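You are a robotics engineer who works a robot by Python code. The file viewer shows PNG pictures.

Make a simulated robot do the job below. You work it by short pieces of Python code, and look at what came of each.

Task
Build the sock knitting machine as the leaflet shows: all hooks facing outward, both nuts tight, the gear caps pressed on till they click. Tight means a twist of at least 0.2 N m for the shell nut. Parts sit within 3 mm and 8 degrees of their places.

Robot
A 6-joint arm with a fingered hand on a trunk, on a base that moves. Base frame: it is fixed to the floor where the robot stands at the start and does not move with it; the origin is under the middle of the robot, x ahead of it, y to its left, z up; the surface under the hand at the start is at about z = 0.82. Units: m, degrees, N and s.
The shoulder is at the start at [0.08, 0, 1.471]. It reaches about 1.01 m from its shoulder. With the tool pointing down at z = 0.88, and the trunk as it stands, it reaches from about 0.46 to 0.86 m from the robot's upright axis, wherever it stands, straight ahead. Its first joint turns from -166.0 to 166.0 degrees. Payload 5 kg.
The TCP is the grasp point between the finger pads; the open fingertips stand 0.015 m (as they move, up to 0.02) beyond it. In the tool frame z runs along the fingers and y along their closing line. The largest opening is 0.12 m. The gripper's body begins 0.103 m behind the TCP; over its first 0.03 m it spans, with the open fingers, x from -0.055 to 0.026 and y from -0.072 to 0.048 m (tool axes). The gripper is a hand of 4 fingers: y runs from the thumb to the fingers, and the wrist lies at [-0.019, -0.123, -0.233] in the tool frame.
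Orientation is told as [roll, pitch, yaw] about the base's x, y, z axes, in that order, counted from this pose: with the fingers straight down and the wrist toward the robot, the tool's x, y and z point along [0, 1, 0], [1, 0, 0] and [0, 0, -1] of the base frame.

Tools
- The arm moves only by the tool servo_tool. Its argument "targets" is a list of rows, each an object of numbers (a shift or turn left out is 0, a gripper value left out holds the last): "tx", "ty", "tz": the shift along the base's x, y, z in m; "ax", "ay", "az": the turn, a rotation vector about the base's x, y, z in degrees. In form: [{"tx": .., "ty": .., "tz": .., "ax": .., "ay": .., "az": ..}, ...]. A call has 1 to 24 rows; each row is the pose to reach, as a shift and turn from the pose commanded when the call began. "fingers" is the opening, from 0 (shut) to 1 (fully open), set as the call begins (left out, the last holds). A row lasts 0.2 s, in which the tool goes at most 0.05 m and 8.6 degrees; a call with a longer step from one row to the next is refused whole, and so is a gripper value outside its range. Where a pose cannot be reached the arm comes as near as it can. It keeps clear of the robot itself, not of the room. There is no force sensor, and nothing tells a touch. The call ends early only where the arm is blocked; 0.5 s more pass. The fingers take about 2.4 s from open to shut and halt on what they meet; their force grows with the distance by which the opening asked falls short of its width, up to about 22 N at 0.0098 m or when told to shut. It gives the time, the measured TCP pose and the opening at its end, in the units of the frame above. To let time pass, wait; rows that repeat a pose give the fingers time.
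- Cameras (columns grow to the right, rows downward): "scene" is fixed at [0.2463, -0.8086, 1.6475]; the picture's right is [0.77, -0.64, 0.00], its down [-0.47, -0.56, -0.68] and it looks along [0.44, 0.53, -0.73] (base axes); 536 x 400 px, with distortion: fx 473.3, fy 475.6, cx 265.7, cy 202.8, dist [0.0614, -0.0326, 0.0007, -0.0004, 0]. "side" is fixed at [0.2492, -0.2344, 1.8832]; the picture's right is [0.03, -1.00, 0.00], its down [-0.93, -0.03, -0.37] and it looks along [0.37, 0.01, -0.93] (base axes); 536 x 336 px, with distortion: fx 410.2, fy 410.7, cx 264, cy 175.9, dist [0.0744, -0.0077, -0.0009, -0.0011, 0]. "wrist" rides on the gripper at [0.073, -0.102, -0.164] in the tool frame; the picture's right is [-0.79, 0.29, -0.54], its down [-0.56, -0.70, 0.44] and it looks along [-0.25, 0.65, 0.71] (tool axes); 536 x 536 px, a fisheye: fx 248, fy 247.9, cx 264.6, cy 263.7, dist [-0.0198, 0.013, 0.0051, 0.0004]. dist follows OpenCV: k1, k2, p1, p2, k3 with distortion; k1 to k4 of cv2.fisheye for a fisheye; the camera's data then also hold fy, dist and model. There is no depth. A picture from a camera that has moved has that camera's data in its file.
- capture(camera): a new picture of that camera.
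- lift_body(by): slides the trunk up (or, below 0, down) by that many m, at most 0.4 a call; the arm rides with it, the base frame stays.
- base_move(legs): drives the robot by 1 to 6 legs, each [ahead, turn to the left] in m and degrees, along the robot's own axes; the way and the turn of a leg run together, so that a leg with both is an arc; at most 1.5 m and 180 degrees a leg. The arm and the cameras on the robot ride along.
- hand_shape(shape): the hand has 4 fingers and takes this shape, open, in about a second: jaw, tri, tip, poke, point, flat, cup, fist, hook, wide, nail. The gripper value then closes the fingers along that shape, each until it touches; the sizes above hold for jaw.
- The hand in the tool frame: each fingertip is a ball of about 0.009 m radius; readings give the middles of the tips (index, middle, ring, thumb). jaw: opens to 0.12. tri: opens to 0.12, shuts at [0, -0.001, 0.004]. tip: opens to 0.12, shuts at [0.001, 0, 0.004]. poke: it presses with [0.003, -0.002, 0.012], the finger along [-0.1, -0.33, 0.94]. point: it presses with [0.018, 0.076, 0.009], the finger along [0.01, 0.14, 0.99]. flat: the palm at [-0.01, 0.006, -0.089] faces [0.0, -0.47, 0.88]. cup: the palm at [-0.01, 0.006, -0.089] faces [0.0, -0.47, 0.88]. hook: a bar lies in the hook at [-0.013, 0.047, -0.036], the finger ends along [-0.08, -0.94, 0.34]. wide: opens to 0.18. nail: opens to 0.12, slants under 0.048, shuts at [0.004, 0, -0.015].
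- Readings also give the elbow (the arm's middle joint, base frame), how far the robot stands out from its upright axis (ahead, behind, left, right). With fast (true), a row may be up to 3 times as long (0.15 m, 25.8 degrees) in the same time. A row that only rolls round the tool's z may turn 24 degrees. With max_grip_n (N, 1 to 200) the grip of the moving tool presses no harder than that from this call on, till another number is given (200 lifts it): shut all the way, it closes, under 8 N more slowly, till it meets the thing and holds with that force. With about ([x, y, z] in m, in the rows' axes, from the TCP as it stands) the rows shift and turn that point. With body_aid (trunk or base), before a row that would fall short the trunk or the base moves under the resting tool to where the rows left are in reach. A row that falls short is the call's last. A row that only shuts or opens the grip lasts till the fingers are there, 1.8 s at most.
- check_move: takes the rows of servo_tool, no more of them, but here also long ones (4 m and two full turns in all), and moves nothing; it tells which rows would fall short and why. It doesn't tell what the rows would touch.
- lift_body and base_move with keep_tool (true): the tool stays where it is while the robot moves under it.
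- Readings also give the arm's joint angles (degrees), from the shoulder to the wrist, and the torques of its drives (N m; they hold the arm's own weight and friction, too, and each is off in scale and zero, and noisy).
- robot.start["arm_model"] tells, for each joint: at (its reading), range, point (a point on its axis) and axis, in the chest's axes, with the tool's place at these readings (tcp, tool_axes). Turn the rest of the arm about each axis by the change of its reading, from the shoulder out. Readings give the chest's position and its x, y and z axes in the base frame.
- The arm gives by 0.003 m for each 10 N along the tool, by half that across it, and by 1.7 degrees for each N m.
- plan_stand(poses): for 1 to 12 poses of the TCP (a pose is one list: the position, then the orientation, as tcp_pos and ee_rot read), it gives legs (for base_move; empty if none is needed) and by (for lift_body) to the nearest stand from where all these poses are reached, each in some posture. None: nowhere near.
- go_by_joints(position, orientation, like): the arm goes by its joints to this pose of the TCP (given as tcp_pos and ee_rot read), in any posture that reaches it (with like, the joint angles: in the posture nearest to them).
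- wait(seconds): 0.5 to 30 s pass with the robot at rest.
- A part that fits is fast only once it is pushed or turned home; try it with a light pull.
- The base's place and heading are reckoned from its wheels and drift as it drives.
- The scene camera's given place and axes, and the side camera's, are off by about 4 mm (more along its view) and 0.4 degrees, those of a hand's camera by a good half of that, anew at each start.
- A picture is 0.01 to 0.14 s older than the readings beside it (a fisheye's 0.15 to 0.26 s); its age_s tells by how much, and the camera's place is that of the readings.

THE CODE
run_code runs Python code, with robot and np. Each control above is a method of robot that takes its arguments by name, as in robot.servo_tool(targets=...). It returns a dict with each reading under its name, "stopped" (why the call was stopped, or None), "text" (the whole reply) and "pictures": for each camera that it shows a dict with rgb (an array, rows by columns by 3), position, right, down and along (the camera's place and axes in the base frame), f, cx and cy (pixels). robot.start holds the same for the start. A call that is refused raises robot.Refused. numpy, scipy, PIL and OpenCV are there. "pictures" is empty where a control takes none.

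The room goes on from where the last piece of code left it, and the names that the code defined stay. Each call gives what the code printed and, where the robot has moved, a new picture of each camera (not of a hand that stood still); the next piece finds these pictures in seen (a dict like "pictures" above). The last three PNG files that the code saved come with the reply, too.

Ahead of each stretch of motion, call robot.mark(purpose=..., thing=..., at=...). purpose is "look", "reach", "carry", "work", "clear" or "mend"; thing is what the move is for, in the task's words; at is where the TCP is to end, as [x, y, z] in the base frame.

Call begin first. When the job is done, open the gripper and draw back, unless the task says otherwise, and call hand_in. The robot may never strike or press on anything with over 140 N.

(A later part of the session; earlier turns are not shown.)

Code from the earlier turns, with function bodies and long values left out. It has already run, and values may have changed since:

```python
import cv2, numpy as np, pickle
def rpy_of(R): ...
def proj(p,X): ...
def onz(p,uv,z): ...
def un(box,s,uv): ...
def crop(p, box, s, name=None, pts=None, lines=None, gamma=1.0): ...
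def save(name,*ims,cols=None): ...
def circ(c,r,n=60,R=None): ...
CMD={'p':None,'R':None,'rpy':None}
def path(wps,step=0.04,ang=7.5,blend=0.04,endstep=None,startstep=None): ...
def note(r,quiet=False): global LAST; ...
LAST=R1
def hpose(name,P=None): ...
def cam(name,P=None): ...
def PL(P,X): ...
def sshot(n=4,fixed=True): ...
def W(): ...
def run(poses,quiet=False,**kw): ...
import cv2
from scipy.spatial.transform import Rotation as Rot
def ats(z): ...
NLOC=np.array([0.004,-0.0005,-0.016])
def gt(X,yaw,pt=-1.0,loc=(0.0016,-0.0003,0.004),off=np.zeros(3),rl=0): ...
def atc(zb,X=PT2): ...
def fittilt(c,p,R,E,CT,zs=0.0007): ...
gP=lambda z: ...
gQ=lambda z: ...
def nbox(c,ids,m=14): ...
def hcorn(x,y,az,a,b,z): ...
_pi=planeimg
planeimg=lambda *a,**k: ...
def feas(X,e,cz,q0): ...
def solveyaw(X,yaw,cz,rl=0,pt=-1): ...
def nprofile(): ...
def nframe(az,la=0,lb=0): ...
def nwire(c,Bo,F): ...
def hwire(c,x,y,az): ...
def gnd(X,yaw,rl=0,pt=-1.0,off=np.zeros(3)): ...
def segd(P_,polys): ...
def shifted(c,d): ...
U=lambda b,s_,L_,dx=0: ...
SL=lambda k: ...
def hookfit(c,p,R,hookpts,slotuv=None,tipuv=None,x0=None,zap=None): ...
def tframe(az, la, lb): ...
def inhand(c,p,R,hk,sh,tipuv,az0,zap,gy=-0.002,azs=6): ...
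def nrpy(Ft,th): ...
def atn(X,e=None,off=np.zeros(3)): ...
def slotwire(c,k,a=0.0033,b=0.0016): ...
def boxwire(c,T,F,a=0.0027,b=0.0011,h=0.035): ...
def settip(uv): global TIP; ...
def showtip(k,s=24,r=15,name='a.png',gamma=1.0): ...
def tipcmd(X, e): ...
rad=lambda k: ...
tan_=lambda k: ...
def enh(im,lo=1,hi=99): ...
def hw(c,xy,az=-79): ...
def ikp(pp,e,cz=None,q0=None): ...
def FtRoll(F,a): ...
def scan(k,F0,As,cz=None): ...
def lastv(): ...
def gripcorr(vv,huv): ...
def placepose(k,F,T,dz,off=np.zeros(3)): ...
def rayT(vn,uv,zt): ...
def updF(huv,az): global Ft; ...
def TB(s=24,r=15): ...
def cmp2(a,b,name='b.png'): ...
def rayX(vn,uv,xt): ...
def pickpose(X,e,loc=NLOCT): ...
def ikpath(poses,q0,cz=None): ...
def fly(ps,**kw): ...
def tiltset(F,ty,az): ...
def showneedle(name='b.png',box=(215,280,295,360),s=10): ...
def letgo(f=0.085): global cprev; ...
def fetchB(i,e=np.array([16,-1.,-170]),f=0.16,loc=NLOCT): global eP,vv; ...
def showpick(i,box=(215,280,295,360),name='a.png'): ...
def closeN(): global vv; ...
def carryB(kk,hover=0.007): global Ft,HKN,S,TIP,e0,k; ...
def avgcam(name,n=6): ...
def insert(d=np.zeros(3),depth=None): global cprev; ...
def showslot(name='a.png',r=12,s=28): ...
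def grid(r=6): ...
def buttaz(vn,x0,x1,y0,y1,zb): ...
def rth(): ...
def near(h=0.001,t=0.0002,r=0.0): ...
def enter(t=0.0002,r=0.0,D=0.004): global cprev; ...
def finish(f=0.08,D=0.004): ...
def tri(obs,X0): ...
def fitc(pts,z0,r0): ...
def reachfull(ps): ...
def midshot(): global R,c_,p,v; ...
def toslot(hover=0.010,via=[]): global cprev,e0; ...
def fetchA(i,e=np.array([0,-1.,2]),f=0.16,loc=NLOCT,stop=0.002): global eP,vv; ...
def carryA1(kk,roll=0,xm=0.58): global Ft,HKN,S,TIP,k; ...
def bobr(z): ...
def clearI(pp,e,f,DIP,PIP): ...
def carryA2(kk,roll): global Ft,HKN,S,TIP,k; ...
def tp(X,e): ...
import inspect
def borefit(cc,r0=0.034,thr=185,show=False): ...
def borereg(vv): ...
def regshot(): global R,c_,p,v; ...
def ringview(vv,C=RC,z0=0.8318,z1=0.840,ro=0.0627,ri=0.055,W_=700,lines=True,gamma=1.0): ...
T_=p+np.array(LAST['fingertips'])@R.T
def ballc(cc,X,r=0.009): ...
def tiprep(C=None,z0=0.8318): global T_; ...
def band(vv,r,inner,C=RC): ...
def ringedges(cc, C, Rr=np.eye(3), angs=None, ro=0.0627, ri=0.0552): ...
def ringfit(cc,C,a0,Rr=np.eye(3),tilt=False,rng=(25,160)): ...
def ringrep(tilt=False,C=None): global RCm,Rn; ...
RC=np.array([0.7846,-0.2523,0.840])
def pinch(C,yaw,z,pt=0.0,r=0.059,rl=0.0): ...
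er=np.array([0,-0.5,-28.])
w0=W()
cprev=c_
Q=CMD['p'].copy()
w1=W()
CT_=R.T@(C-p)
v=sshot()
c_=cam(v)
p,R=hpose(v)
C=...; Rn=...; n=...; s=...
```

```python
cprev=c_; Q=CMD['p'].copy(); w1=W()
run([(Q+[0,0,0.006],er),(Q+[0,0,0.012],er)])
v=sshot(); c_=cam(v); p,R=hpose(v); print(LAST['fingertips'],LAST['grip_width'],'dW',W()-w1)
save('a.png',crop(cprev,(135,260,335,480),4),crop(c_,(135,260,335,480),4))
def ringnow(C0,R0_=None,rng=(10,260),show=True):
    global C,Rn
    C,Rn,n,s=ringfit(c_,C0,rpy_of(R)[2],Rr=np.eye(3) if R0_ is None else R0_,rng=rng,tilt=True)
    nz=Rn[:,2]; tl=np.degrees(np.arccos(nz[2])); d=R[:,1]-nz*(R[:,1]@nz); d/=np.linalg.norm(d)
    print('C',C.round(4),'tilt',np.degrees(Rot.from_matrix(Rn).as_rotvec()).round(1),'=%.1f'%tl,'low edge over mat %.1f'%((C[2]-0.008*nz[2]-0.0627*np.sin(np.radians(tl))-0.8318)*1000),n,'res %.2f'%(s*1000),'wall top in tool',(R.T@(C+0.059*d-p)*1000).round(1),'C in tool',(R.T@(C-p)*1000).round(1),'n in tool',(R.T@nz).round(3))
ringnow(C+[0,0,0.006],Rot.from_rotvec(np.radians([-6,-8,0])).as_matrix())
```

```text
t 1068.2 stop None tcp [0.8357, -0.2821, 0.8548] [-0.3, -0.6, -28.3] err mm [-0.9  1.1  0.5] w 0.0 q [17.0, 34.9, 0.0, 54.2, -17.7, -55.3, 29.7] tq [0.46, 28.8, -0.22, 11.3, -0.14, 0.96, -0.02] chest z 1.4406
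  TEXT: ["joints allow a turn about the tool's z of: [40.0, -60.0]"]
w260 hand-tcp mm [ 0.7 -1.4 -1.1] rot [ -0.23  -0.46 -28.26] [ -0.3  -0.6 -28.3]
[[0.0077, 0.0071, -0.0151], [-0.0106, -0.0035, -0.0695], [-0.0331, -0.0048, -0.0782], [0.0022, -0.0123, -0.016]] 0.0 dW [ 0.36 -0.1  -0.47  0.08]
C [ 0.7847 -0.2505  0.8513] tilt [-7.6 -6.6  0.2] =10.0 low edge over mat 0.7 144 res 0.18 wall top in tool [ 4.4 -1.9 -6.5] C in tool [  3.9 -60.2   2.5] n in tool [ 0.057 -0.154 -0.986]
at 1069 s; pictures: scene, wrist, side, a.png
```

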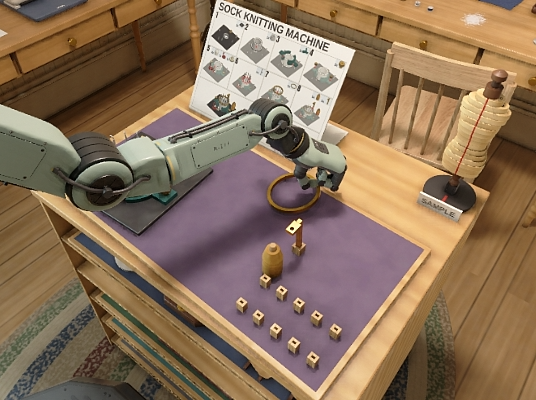

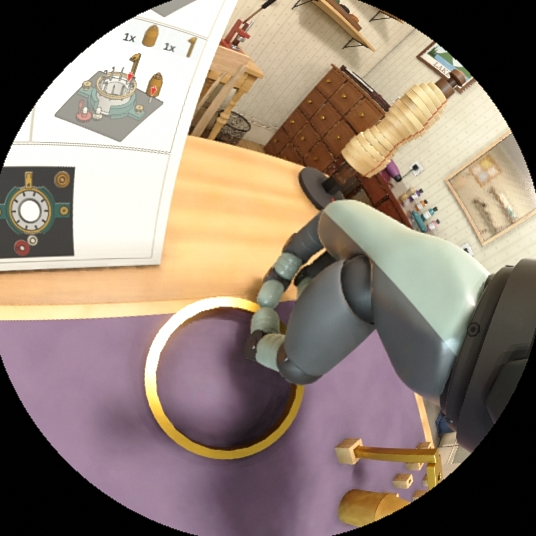

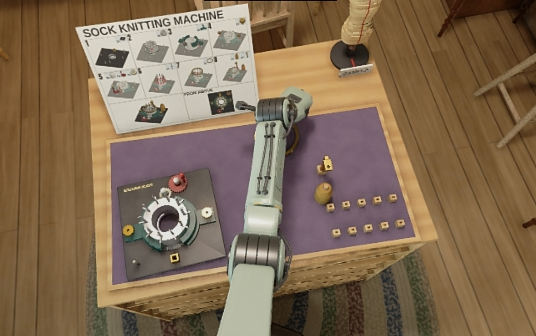

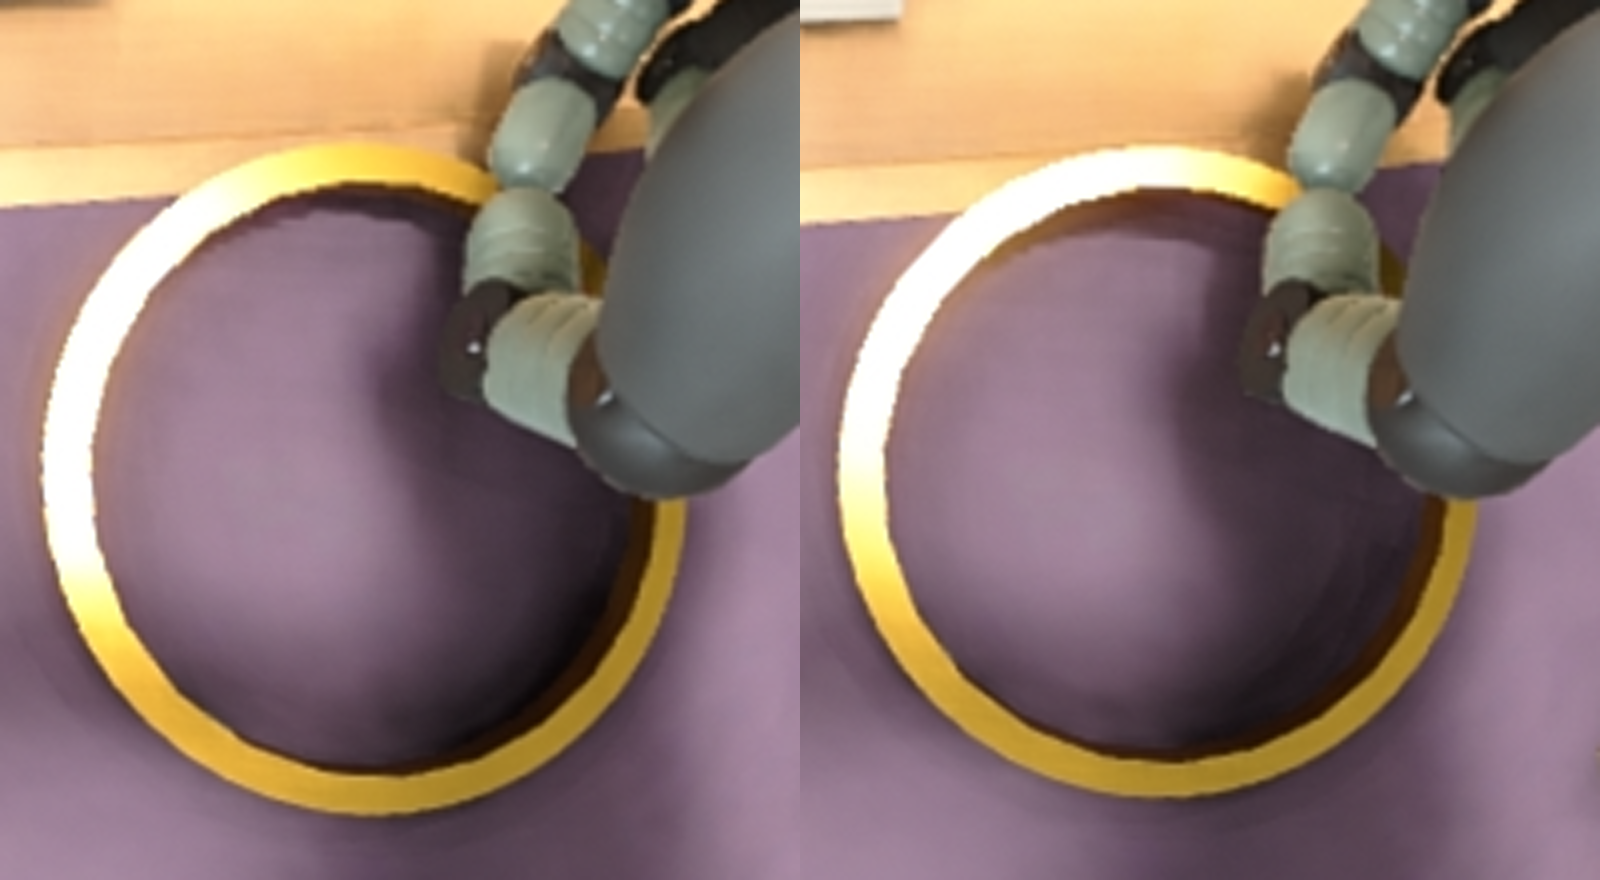

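```python
v=sshot(); c_=cam(v); p,R=hpose(v); ringnow(C,Rn); print(LAST['time_s'])
cc=cam('w239'); 
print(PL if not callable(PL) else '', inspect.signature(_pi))
ux=np.array([np.cos(np.radians(15.1)),np.sin(np.radians(15.1)),0]); vx=np.array([-ux[1],ux[0],0]); PC=np.array([0.5224,0.0195,0.8445])
cs=np.array([PC+a*0.12*ux+b*0.12*vx for a,b in ((1,1),(1,-1),(-1,-1),(-1,1),(1,1))]); print(cs)
ln=lambda cc,z:[proj(cc,np.linspace(cs[i],cs[i+1],30)*[1,1,0]+[0,0,z]) for i in range(4)]
ims=[]
for vv in ('w245','w31','w97'):
    cc=cam(vv); u=proj(cc,cs[1][None])[0].astype(int); b=(max(u[0]-60,0),max(u[1]-60,0),max(u[0]-60,0)+120,max(u[1]-60,0)+120)
    ims.append(crop(cc,b,5,lines=ln(cc,0.8445)+ln(cc,0.8318)))
save('a.png',*ims)
```

```text
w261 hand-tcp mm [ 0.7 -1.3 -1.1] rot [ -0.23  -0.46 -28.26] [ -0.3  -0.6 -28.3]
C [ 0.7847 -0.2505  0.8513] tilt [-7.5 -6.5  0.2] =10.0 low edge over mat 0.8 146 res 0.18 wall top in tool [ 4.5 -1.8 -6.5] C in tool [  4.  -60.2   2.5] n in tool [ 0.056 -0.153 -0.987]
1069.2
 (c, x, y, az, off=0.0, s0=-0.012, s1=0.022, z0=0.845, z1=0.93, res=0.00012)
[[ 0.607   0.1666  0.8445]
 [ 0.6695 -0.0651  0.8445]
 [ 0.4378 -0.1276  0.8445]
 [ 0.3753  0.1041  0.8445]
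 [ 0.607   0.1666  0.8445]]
at 1069 s; pictures: scene, wrist, side, a.png
```

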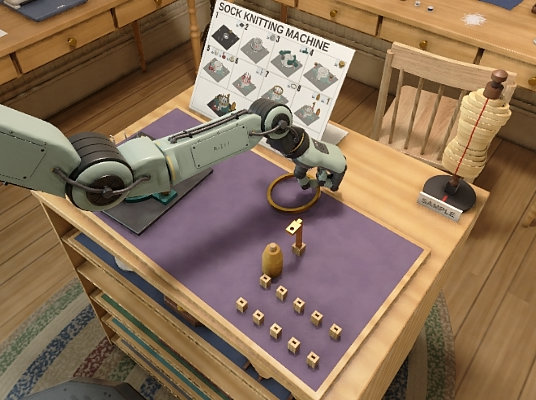

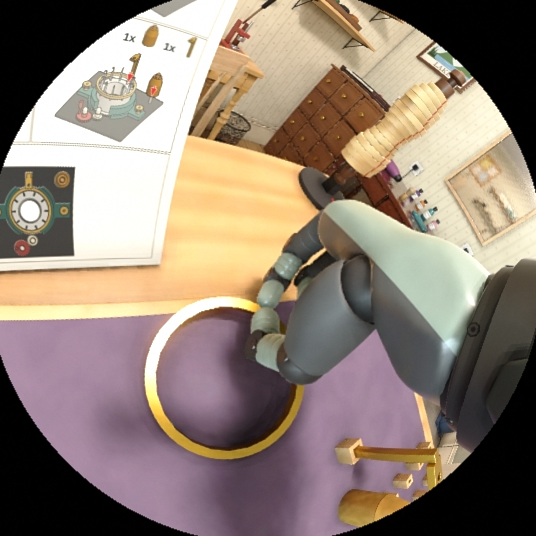

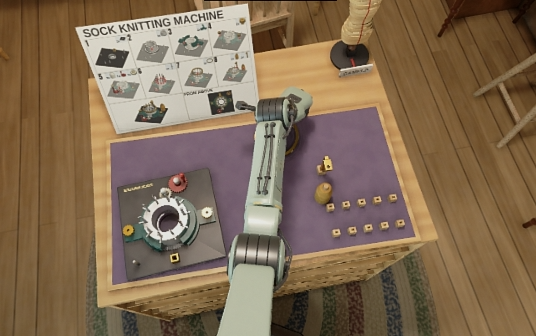

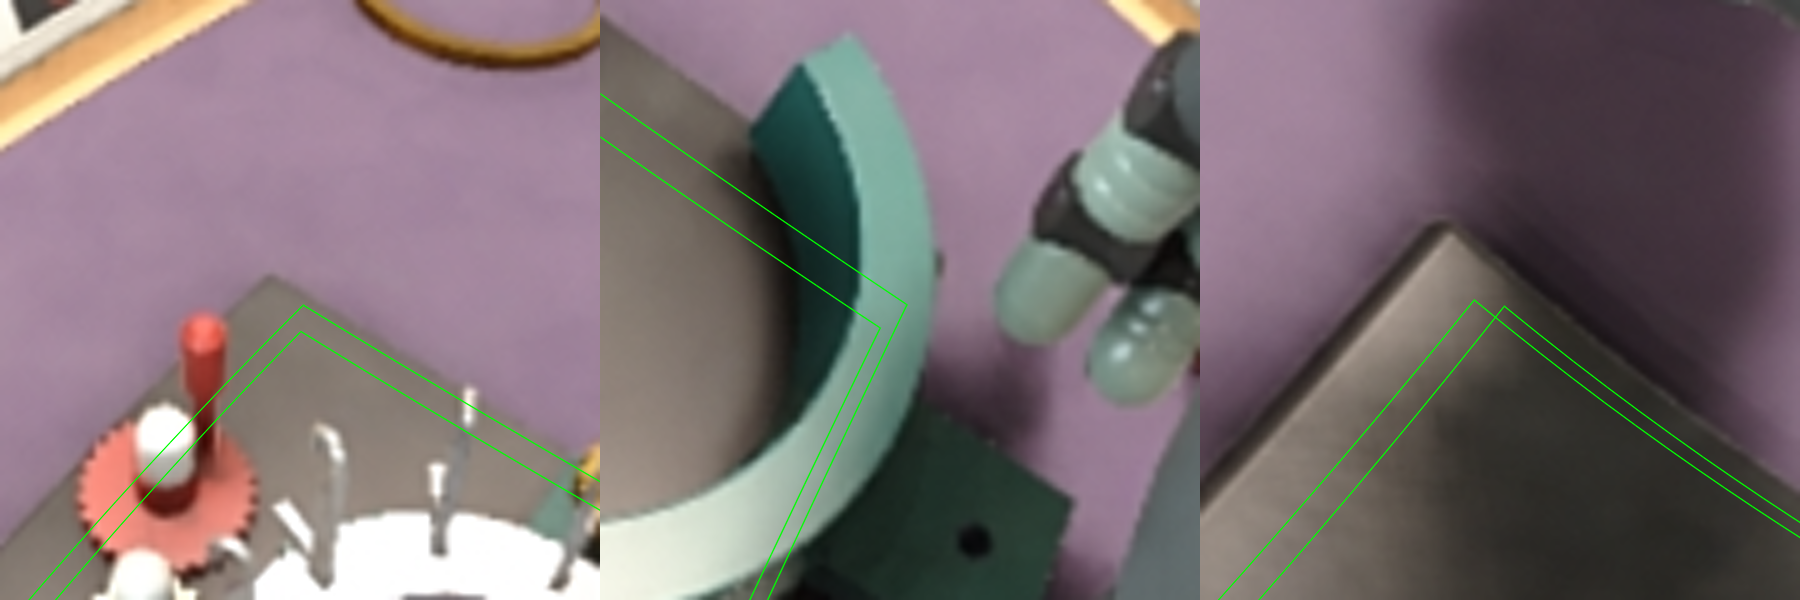

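```python
def boxof(vv,X,h=60):
    u=proj(cam(vv),X[None])[0].astype(int); return (max(u[0]-h,0),max(u[1]-h,0),max(u[0]-h,0)+2*h,max(u[1]-h,0)+2*h)
u1=un(boxof('w245',cs[1]),5,(272,275)); u2=un(boxof('w97',cs[1]),5,(250,231))
KC=tri([('w245',u1),('w97',u2)],cs[1]); print(KC,(KC-PC)@ux,(KC-PC)@vx, onz(cam('w245'),u1,0.8445),onz(cam('w97'),u2,0.8445))
# plan view of the corner from w245
def planview(vv,x0,x1,y0,y1,z,res=0.0003):
    xs=np.arange(x1,x0,-res); ys=np.arange(y1,y0,-res); Xg,Yg=np.meshgrid(xs,ys,indexing='ij')
    u=proj(cam(vv),np.c_[Xg.ravel(),Yg.ravel(),np.full(Xg.size,z)]).reshape(*Xg.shape,2).astype(np.float32)
    im=cv2.remap(cam(vv)['rgb'],u[...,0],u[...,1],cv2.INTER_CUBIC)
    f=lambda X:np.round(np.c_[(y1-np.asarray(X)[:,1])/res,(x1-np.asarray(X)[:,0])/res]).astype(np.int32)
    for x in np.arange(np.ceil(x0/0.02)*0.02,x1,0.02):
        j=int((x1-x)/res); cv2.line(im,(0,j),(8,j),(0,255,0)); cv2.putText(im,'%.2f'%x,(10,j+4),0,0.4,(0,255,0))
    for y in np.arange(np.ceil(y0/0.02)*0.02,y1,0.02):
        j=int((y1-y)/res); cv2.line(im,(j,0),(j,8),(0,255,0)); cv2.putText(im,'%.2f'%y,(j-18,20),0,0.4,(0,255,0))
    return im,f
a,f=planview('w245',0.55,0.72,-0.12,0.06,0.8445); b,f=planview('w245',0.55,0.72,-0.12,0.06,0.856); save('a.png',a,b)
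```

```text
res [ 0. -0. -0.  0.]
[ 0.6857 -0.065   0.844 ] 0.13565839804264274 -0.12409452631548673 [ 0.6853 -0.0646  0.8445] [ 0.6858 -0.0648  0.8445]
at 1069 s; pictures: a.png
```

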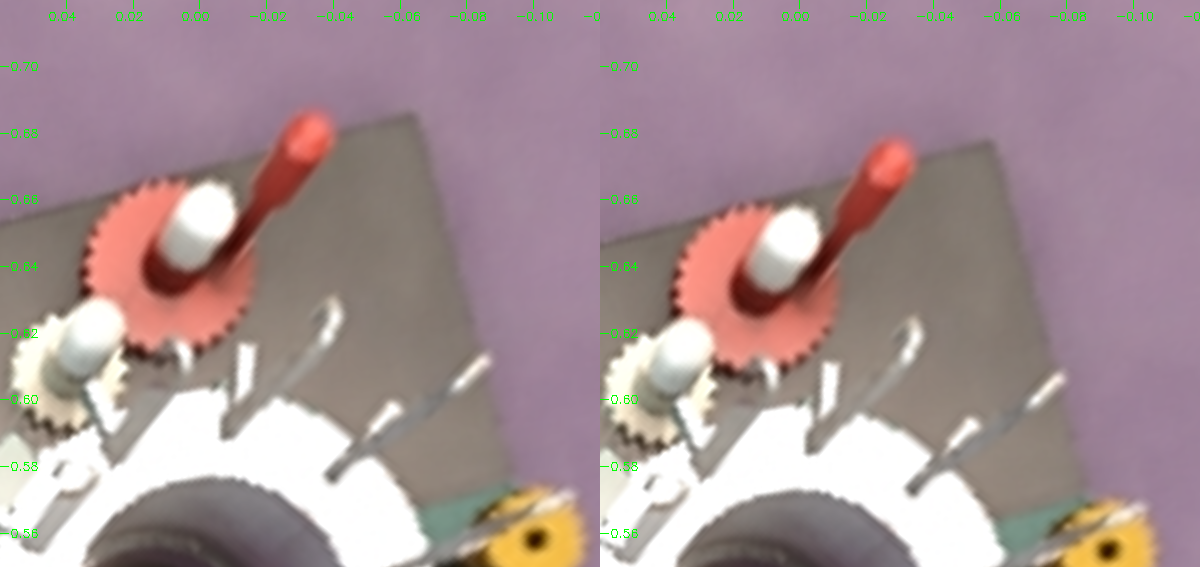

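```python
dr=lambda a:np.array([np.cos(np.radians(a)),np.sin(np.radians(a)),0.])
RC=np.array([0.7848,-0.2517,0.840]); PSI=126.; e2=np.array([0,-0.5,PSI-180])
G2=pickpose(np.r_[(RC+0.059*dr(PSI))[:2],0.8428],e2,loc=NLOC)[0]+[0,0,0.0015]
Gend=G2+0.168*dr(PSI)+[0,0,0.023]
for X_ in (G2,Gend): print(X_,ikp(X_,e2,1.44,None))
P0=CMD['p'].copy()
robot.mark(purpose='mend',thing='ring',at=G2.round(3).tolist())
run([(P0-[0,0,0.007],er),(P0-[0,0,0.014],er),(P0-[0,0,0.0185],er)],quiet=True)
P1=CMD['p'].copy()
run([(P1,er),(P1+[0,0,0.003],er),(P1+[0,0,0.010],er)],fingers=0.17,quiet=True)
ps=path([(P1+[-0.012,0.008,0.016],er+[0,0,-3]),(G2+[0.01,-0.01,0.022],e2+[0,0,3]),(G2+[0,0,0.016],e2)],blend=0.01,startstep=0.015,endstep=0.012); print(len(ps),reachfull(ps))
run(ps)
v=sshot(); c_=cam(v); p,R=hpose(v); print(LAST['fingertips'],LAST['grip_width']); w0=W()
save('a.png',ringview(v,lines=False),ringview(v))
```

```text
[ 0.7473 -0.2068  0.8283] (array([  4.5725,  25.2953,   0.    ,  66.4569, -33.8797, -74.9374,  66.2456]), np.float64(1.4414860003595006e-06))
[ 0.6485 -0.0709  0.8513] (array([-12.9186,  16.5251,   0.    ,  83.7368, -36.8124, -91.9343,  75.5908]), np.float64(5.266146274471073e-06))
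5 every row is in reach
fingertips at the last pose, as now bent (base frame): [[0.762, -0.22, 0.857], [0.735, -0.208, 0.899], [0.715, -0.219, 0.909], [0.737, -0.188, 0.859]]
t 1073.5 stop None tcp [0.7475, -0.2068, 0.844] [0.1, -0.6, -54.3] err mm [ 0.2  0.  -0.3] w 0.0212 q [4.5, 25.0, 0.0, 69.3, -33.7, -77.1, 65.2] tq [0.86, 24.58, -0.19, 10.24, -0.7, 0.45, 0.03] chest z 1.4407
  TEXT: ["joints allow a turn about the tool's z of: [50.0, -140.0]"]
w262 hand-tcp mm [-0.8  0.4  0. ] rot [ -0.08  -0.29 -54.28] [  0.   -0.5 -54.2]
[[0.0043, 0.0207, -0.0144], [-0.011, -0.004, -0.0564], [-0.0323, -0.0079, -0.0645], [0.0029, -0.0196, -0.0149]] 0.0212
at 1074 s; pictures: scene, wrist, side, a.png
```

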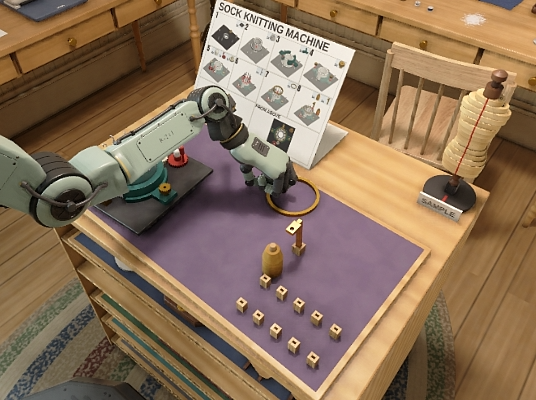

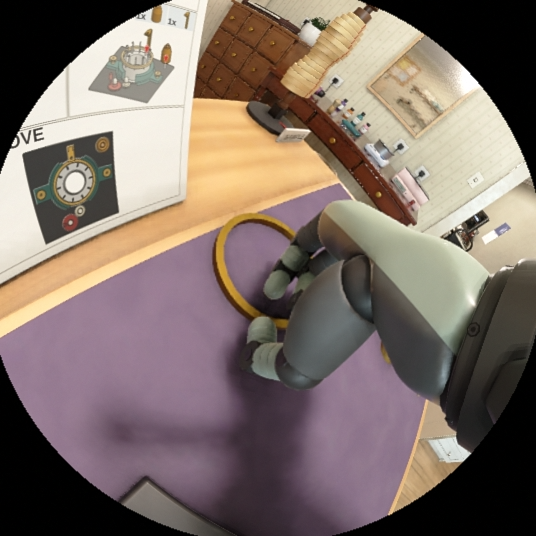

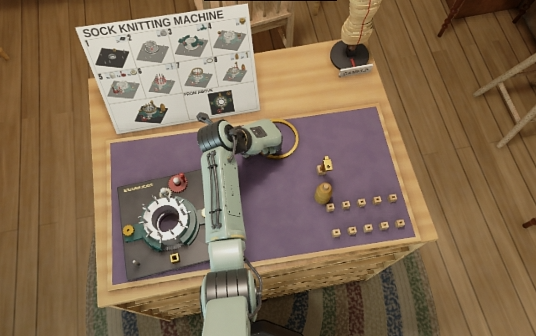

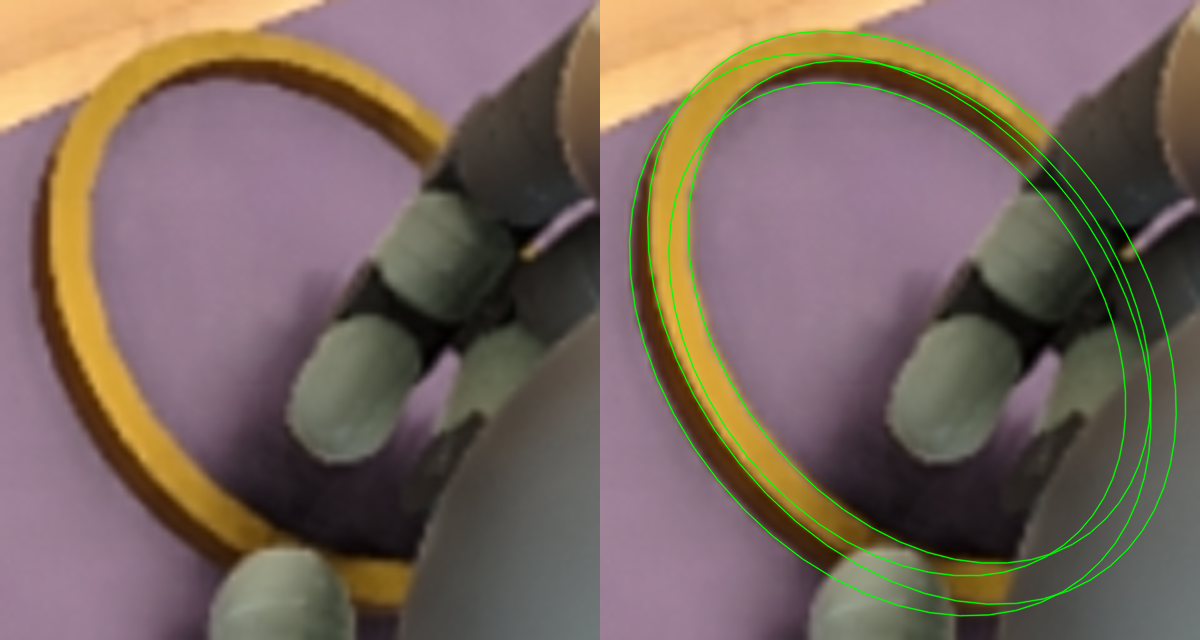

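```python
er=e2
C,_,n,s=ringfit(c_,RC,-54,rng=(0,170)); print(C,n,s); tiprep(C,C[2]-0.008)
mid=(T_[0]+T_[3])/2; want=C+0.0595*dr(PSI); d=(want-mid)*[1,1,0]; print(d)
Q=CMD['p']+d*0.7+[0,0,-0.0172]
run([(Q+[0,0,0.008],er),(Q+[0,0,0.003],er),(Q,er)],quiet=True); print('dW',W()-w0)
run([(Q,er)],fingers=0,max_grip_n=10)
v=sshot(); c_=cam(v); p,R=hpose(v); print(LAST['fingertips'],LAST['grip_width'],'dW',W()-w0)
def ringnow(C0,R0_=None,rng=(0,175),sg=-1,tilt=True):
    global C,Rn
    C,Rn,n,s=ringfit(c_,C0,rpy_of(R)[2],Rr=np.eye(3) if R0_ is None else R0_,rng=rng,tilt=tilt)
    nz=Rn[:,2]; tl=np.degrees(np.arccos(min(1,nz[2]))); d=R[:,1]-nz*(R[:,1]@nz); d/=np.linalg.norm(d)
    print('C',C.round(4),'tilt',np.degrees(Rot.from_matrix(Rn).as_rotvec()).round(1),'=%.1f'%tl,'low edge over mat %.1f'%((C[2]-0.008*nz[2]-0.0627*np.sin(np.radians(tl))-0.8318)*1000),n,'res %.2f'%(s*1000),'wall top in tool',(R.T@(C+sg*0.059*d-p)*1000).round(1),'C in tool',(R.T@(C-p)*1000).round(1))
ringnow(C,tilt=False); tiprep(C,C[2]-0.008)
save('b.png',crop(c_,(200,200,335,390),6))
```

```text
[ 0.7847 -0.252   0.8401] 144 0.00018913618137128438
[[-21.9, 31.2, 26.1], [-48.9, 42.6, 68.0], [-68.5, 33.3, 76.1], [-46.6, 63.1, 26.3]] [38.1 64.8 76.2 78.4]
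[-0.0007  0.001  -0.    ]
dW [ 0.04  0.52 -0.38 -0.01]
t 1076.3 stop None tcp [0.7468, -0.2065, 0.8261] [0.0, -0.5, -54.2] err mm [ 0.  -0.3 -1. ] w 0.0029 q [4.4, 25.1, 0.0, 66.3, -34.0, -74.8, 66.8] tq [-0.74, 23.8, -0.26, 9.48, -0.44, 0.29, 0.02] chest z 1.4406
  TEXT: ["joints allow a turn about the tool's z of: [40.0, -130.0]"]
w263 hand-tcp mm [-0.2 -0.3 -0. ] rot [ -0.04  -0.36 -54.13] [  0.1  -0.6 -54.2]
[[0.0048, 0.0095, -0.0145], [-0.0117, -0.0048, -0.0655], [-0.0322, -0.0077, -0.0742], [0.0028, -0.0104, -0.0166]] 0.002 dW [-1.35  0.87 -0.32  0.  ]
C [ 0.7842 -0.2513  0.84  ] tilt [0. 0. 0.] =0.0 low edge over mat 0.2 142 res 0.19 wall top in tool [  4.   -0.5 -13.7] C in tool [  4.   58.5 -13.2]
[[-28.0, 40.3, 8.8], [-50.0, 42.5, 59.7], [-68.4, 32.9, 68.4], [-41.3, 55.2, 10.8]] [49.1 65.7 75.9 69. ]
at 1077 s; pictures: scene, wrist, side, b.png
```

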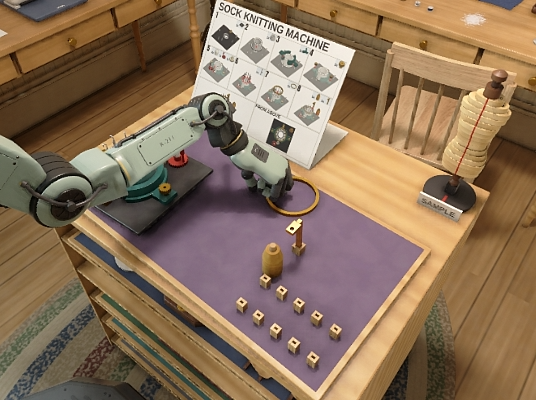

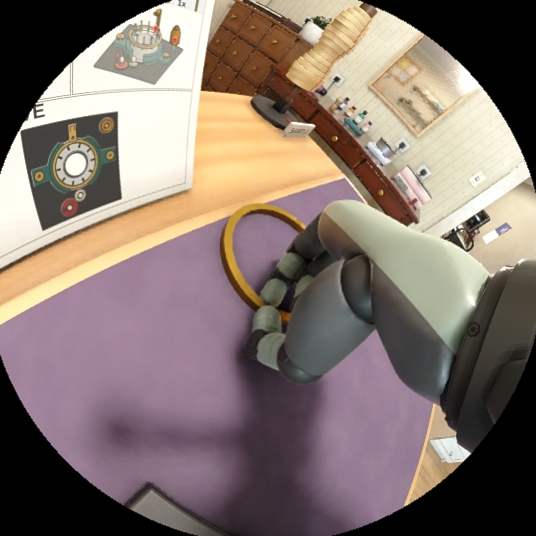

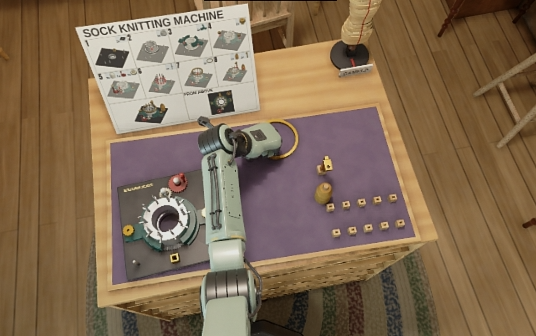

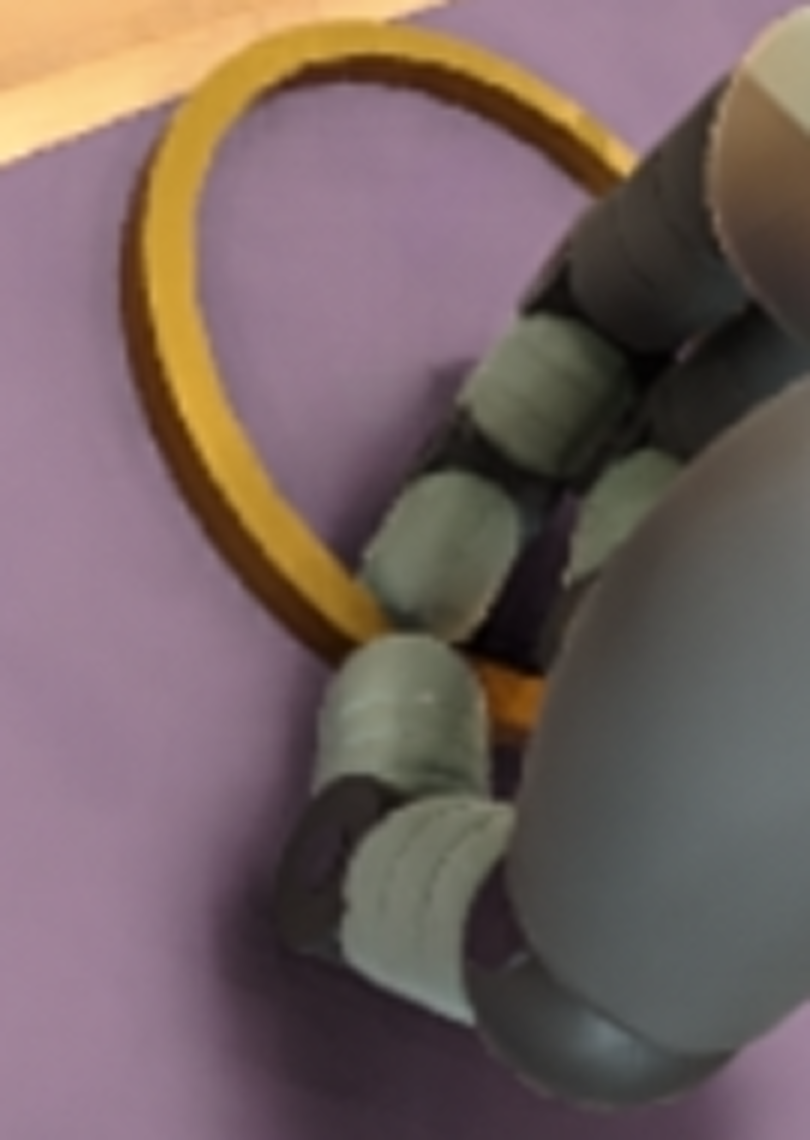

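```python
robot.mark(purpose='carry',thing='ring',at=(CMD['p']+0.168*dr(PSI)+[0,0,0.023]).round(3).tolist())
GQ=CMD['p'].copy(); C00=C.copy()
run([(GQ+s*dr(PSI)+[0,0,h],er) for s,h in ((0,0.003),(0.003,0.006),(0.012,0.008),(0.028,0.010),(0.048,0.013),(0.068,0.017),(0.083,0.020),(0.090,0.022))])
v=sshot(); c_=cam(v); p,R=hpose(v); print(LAST['fingertips'],LAST['grip_width'])
Rg=Rot.from_rotvec(np.radians(8)*dr(PSI-90)).as_matrix()
ringnow(C00+0.09*dr(PSI)+[0,0,0.009],Rg)
def ringlines(cc,C,Rn): return [proj(cc,C+(circ(np.zeros(3),r,n=120)+[0,0,z])@Rn.T) for z,r in ((0,0.0627),(0,0.0552),(-0.008,0.0627))]
save('b.png',crop(c_,(200,190,335,390),5),crop(c_,(200,190,335,390),5,lines=ringlines(c_,C,Rn)))
```

```text
t 1078.8 stop None tcp [0.6934, -0.1328, 0.8477] [0.1, -0.6, -54.2] err mm [-0.5  0.5 -1.4] w 0.0004 q [-4.5, 19.3, 0.0, 78.9, -35.4, -85.4, 70.3] tq [0.31, 22.55, -0.4, 10.77, -0.79, 0.41, 0.01] chest z 1.4406
  TEXT: ["joints allow a turn about the tool's z of: [70.0, -170.0]"]
w264 hand-tcp mm [ 0.2 -0.9  0.3] rot [ -0.    -0.32 -54.21] [  0.   -0.5 -54.2]
[[0.005, 0.0089, -0.0136], [-0.0106, -0.003, -0.0698], [-0.0328, -0.0045, -0.0786], [0.0028, -0.0104, -0.0166]] 0.0004
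C [ 0.7315 -0.178   0.85  ] tilt [ 6.3  6.8 -0.1] =9.2 low edge over mat 0.2 139 res 0.13 wall top in tool [  4.9   0.6 -11.5] C in tool [ 4.6 58.8 -1.8]
at 1079 s; pictures: scene, wrist, side, b.png
```

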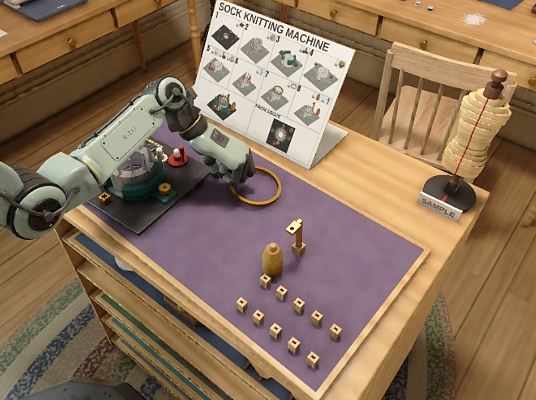

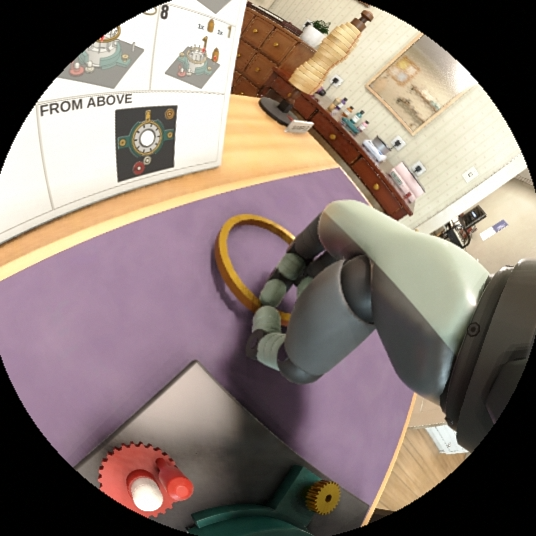

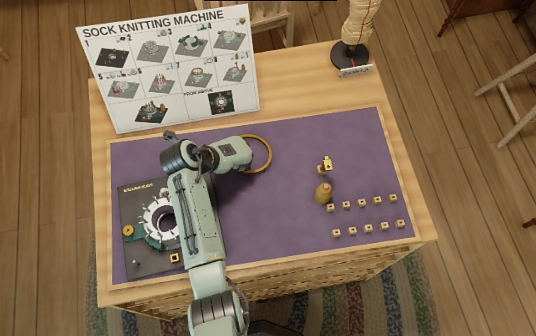

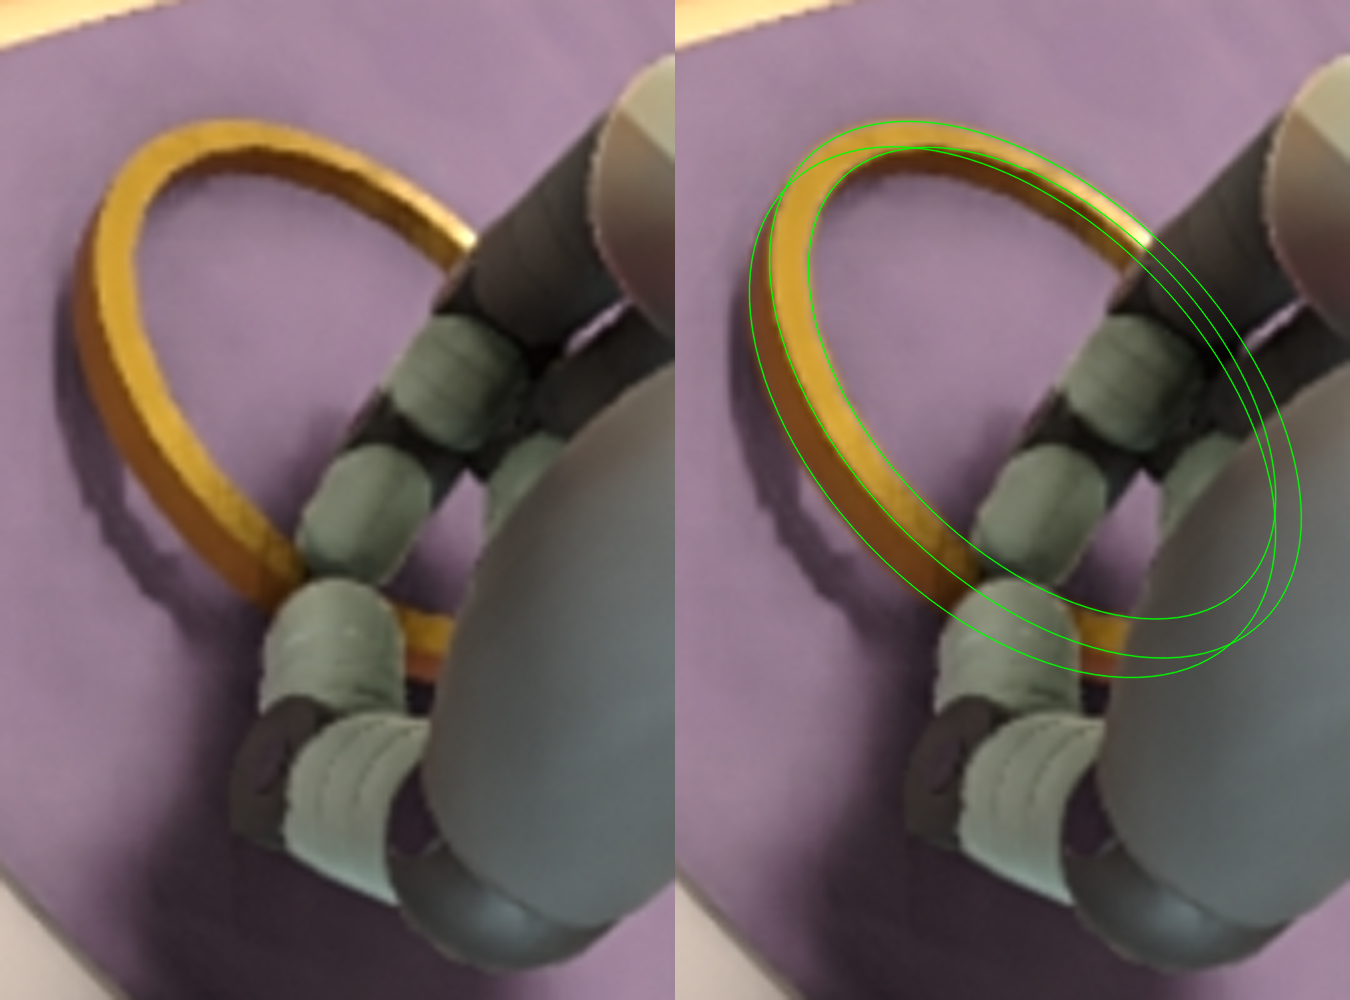

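```python
print('corner seen at',onz(c_,np.array([196.5,361.5]),0.8445),'knob top',onz(c_,np.array([180,488.]),0.897))
C1=C.copy(); Rn1=Rn.copy()
run([(GQ+s*dr(PSI)+[0,0,h],er) for s,h in ((0.097,0.022),(0.113,0.022),(0.133,0.022),(0.150,0.0215),(0.162,0.021),(0.167,0.020))])
v=sshot(); c_=cam(v); p,R=hpose(v); print(LAST['fingertips'],LAST['grip_width'])
ringnow(C1+0.077*dr(PSI)+[0,0,-0.001],Rn1); print('centre u,v from corner',(C-KC)@ux,(C-KC)@vx)
save('b.png',crop(c_,(190,190,345,440),4),crop(c_,(190,190,345,440),4,lines=ringlines(c_,C,Rn)))
```

```text
corner seen at [ 0.6854 -0.0646  0.8445] knob top [ 0.6394 -0.0062  0.897 ]
t 1080.9 stop None tcp [0.6475, -0.0699, 0.8464] [0.0, -0.5, -54.2] err mm [-1.1  1.1 -0.7] w 0.0002 q [-13.1, 16.4, 0.0, 82.8, -36.9, -91.2, 76.5] tq [0.2, 20.83, -0.29, 10.44, -0.82, 0.48, 0.09] chest z 1.4406
  TEXT: ["joints allow a turn about the tool's z of: [90.0, -210.0]"]
w265 hand-tcp mm [ 1.3 -0.6 -1. ] rot [  0.02  -0.39 -54.26] [  0.   -0.5 -54.2]
[[0.0063, 0.009, -0.0142], [-0.0106, -0.003, -0.0698], [-0.0328, -0.0045, -0.0786], [0.0029, -0.0109, -0.0167]] 0.0002
C [ 0.6859 -0.1151  0.8489] tilt [ 5.8  5.5 -0.1] =8.0 low edge over mat 0.4 149 res 0.11 wall top in tool [  4.8   0.6 -10.9] C in tool [ 4.6 59.  -2.3]
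centre u,v from corner -0.012896294900716268 -0.0484724850606584
at 1081 s; pictures: scene, wrist, side, b.png
```

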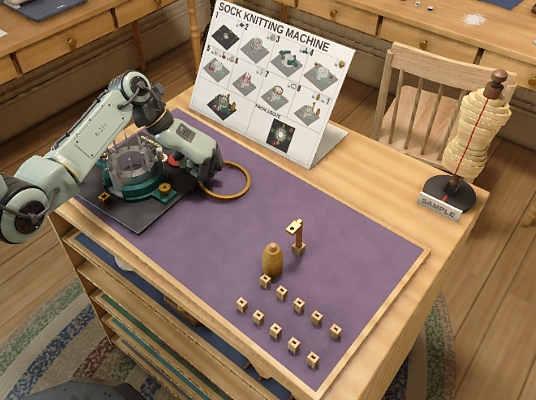

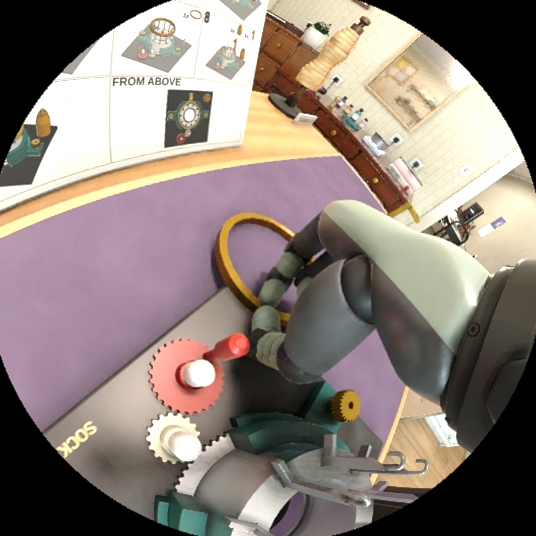

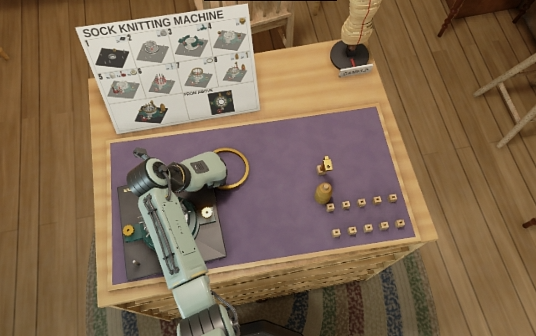

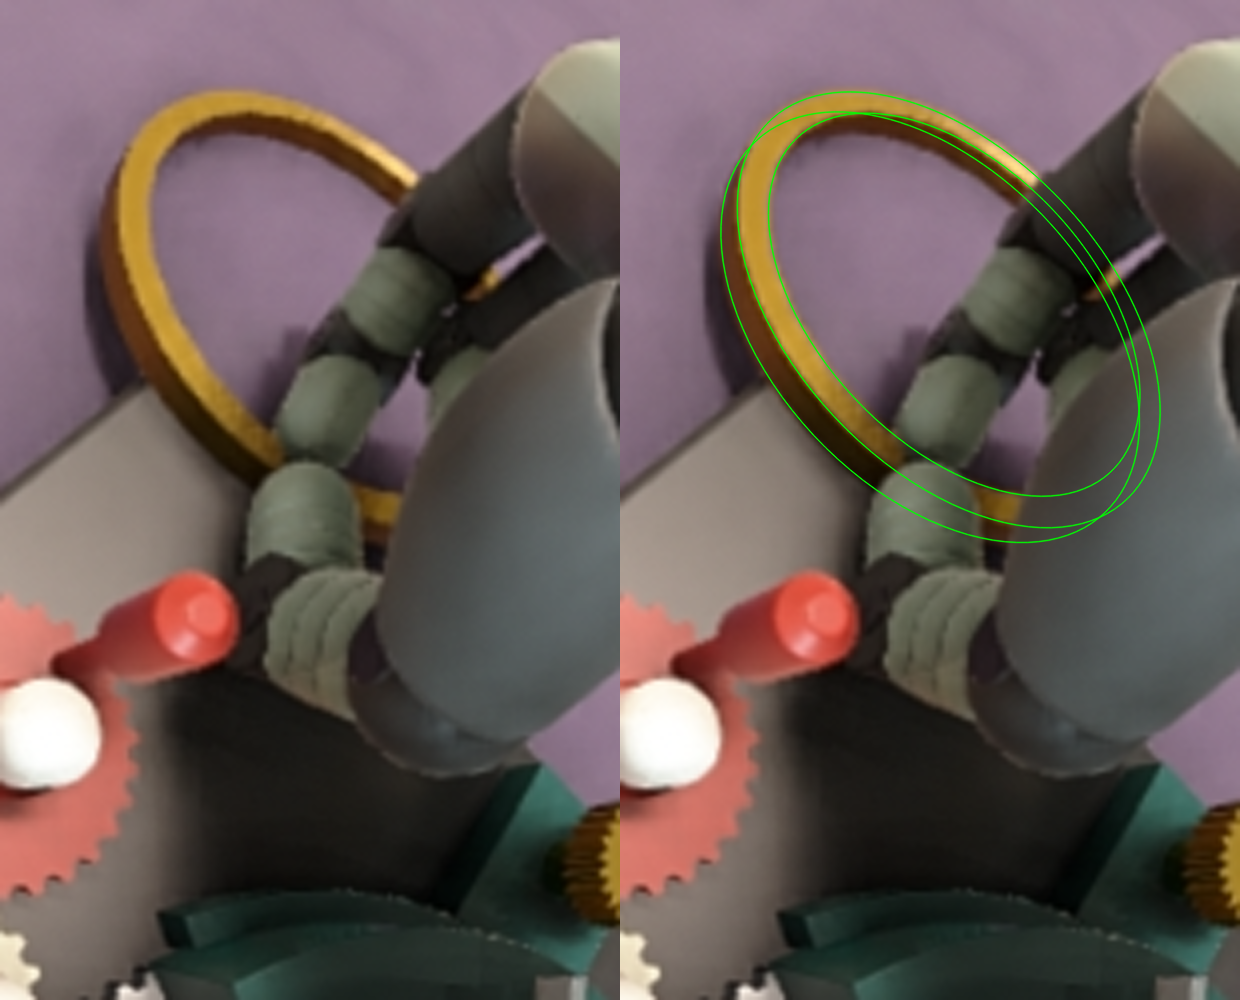

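```python
P0=CMD['p'].copy()
run([(P0-[0,0,0.0025],er),(P0-[0,0,0.0045],er)],quiet=True)
robot.mark(purpose='clear',thing='ring',at=[0.686,-0.115,0.90])
P1=CMD['p'].copy()
run([(P1,er),(P1+[0,0,0.002],er),(P1+[0,0,0.008],er),(P1+[0,0,0.018],er)],fingers=0.17,quiet=True)
robot.mark(purpose='reach',thing='ring',at=[0.686,-0.115,0.845])
e3=np.array([3,0,29.])
ps=path([(P1+[0.008,-0.010,0.038],er+[0,0,10]),(np.array([0.686,-0.115,0.895]),e3)],blend=0.01,ang=8.3); print(len(ps),reachfull(ps))
run(ps,fingers=1.0,max_grip_n=10)
r=robot.hand_shape(shape='wide'); note(r)
v=sshot(); c_=cam(v); p,R=hpose(v); print(LAST['fingertips'],LAST['grip_width'])
ringnow(np.array([0.6859,-0.1151,0.8465]),Rot.from_rotvec(np.radians(6.1)*dr(29)).as_matrix(),rng=(0,360))
save('b.png',ringview(v,C=C,lines=False,z0=0.835,z1=0.85),crop(c_,(150,230,330,430),4,lines=ringlines(c_,C,Rn)))
```

```text
12 every row is in reach
fingertips at the last pose, as now bent (base frame): [[0.701, -0.102, 0.908], [0.687, -0.129, 0.949], [0.695, -0.151, 0.958], [0.667, -0.123, 0.91]]
t 1087.0 stop None tcp [0.6855, -0.1146, 0.8921] [3.1, 0.0, 28.9] err mm [-0.5  0.4 -2.9] w 0.1114 q [13.6, 15.0, 0.0, 92.8, 20.2, -76.4, -28.0] tq [0.15, 20.71, -0.28, 10.76, 0.63, 0.98, 0.07] chest z 1.4406
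  TEXT: ["joints allow a turn about the tool's z of: [140.0, -100.0]"]
t 1088.0 stop None tcp [0.6857, -0.1146, 0.8923] [3.1, 0.0, 28.8] err mm [-0.3  0.4 -2.7] w 0.1786 q [13.6, 15.0, 0.0, 92.8, 20.2, -76.4, -27.8] tq [0.45, 19.92, -0.22, 11.07, 0.73, 1.12, 0.03] chest z 1.4407
w266 hand-tcp mm [-0.6 -1.   0. ] rot [ 3.01  0.06 28.83] [ 3.1  0.  28.8]
[[0.0084, 0.0986, -0.0182], [-0.0133, 0.0985, -0.0183], [-0.0363, 0.1005, -0.023], [0.0002, -0.101, -0.0195]] 0.1794
C [ 0.6858 -0.1145  0.8446] tilt [6.4 2.5 0. ] =6.9 low edge over mat -2.6 211 res 0.25 wall top in tool [ -2.5 -58.4  48.4] C in tool [-2.5  0.5 47.5]
at 1088 s; pictures: scene, wrist, side, b.png
```

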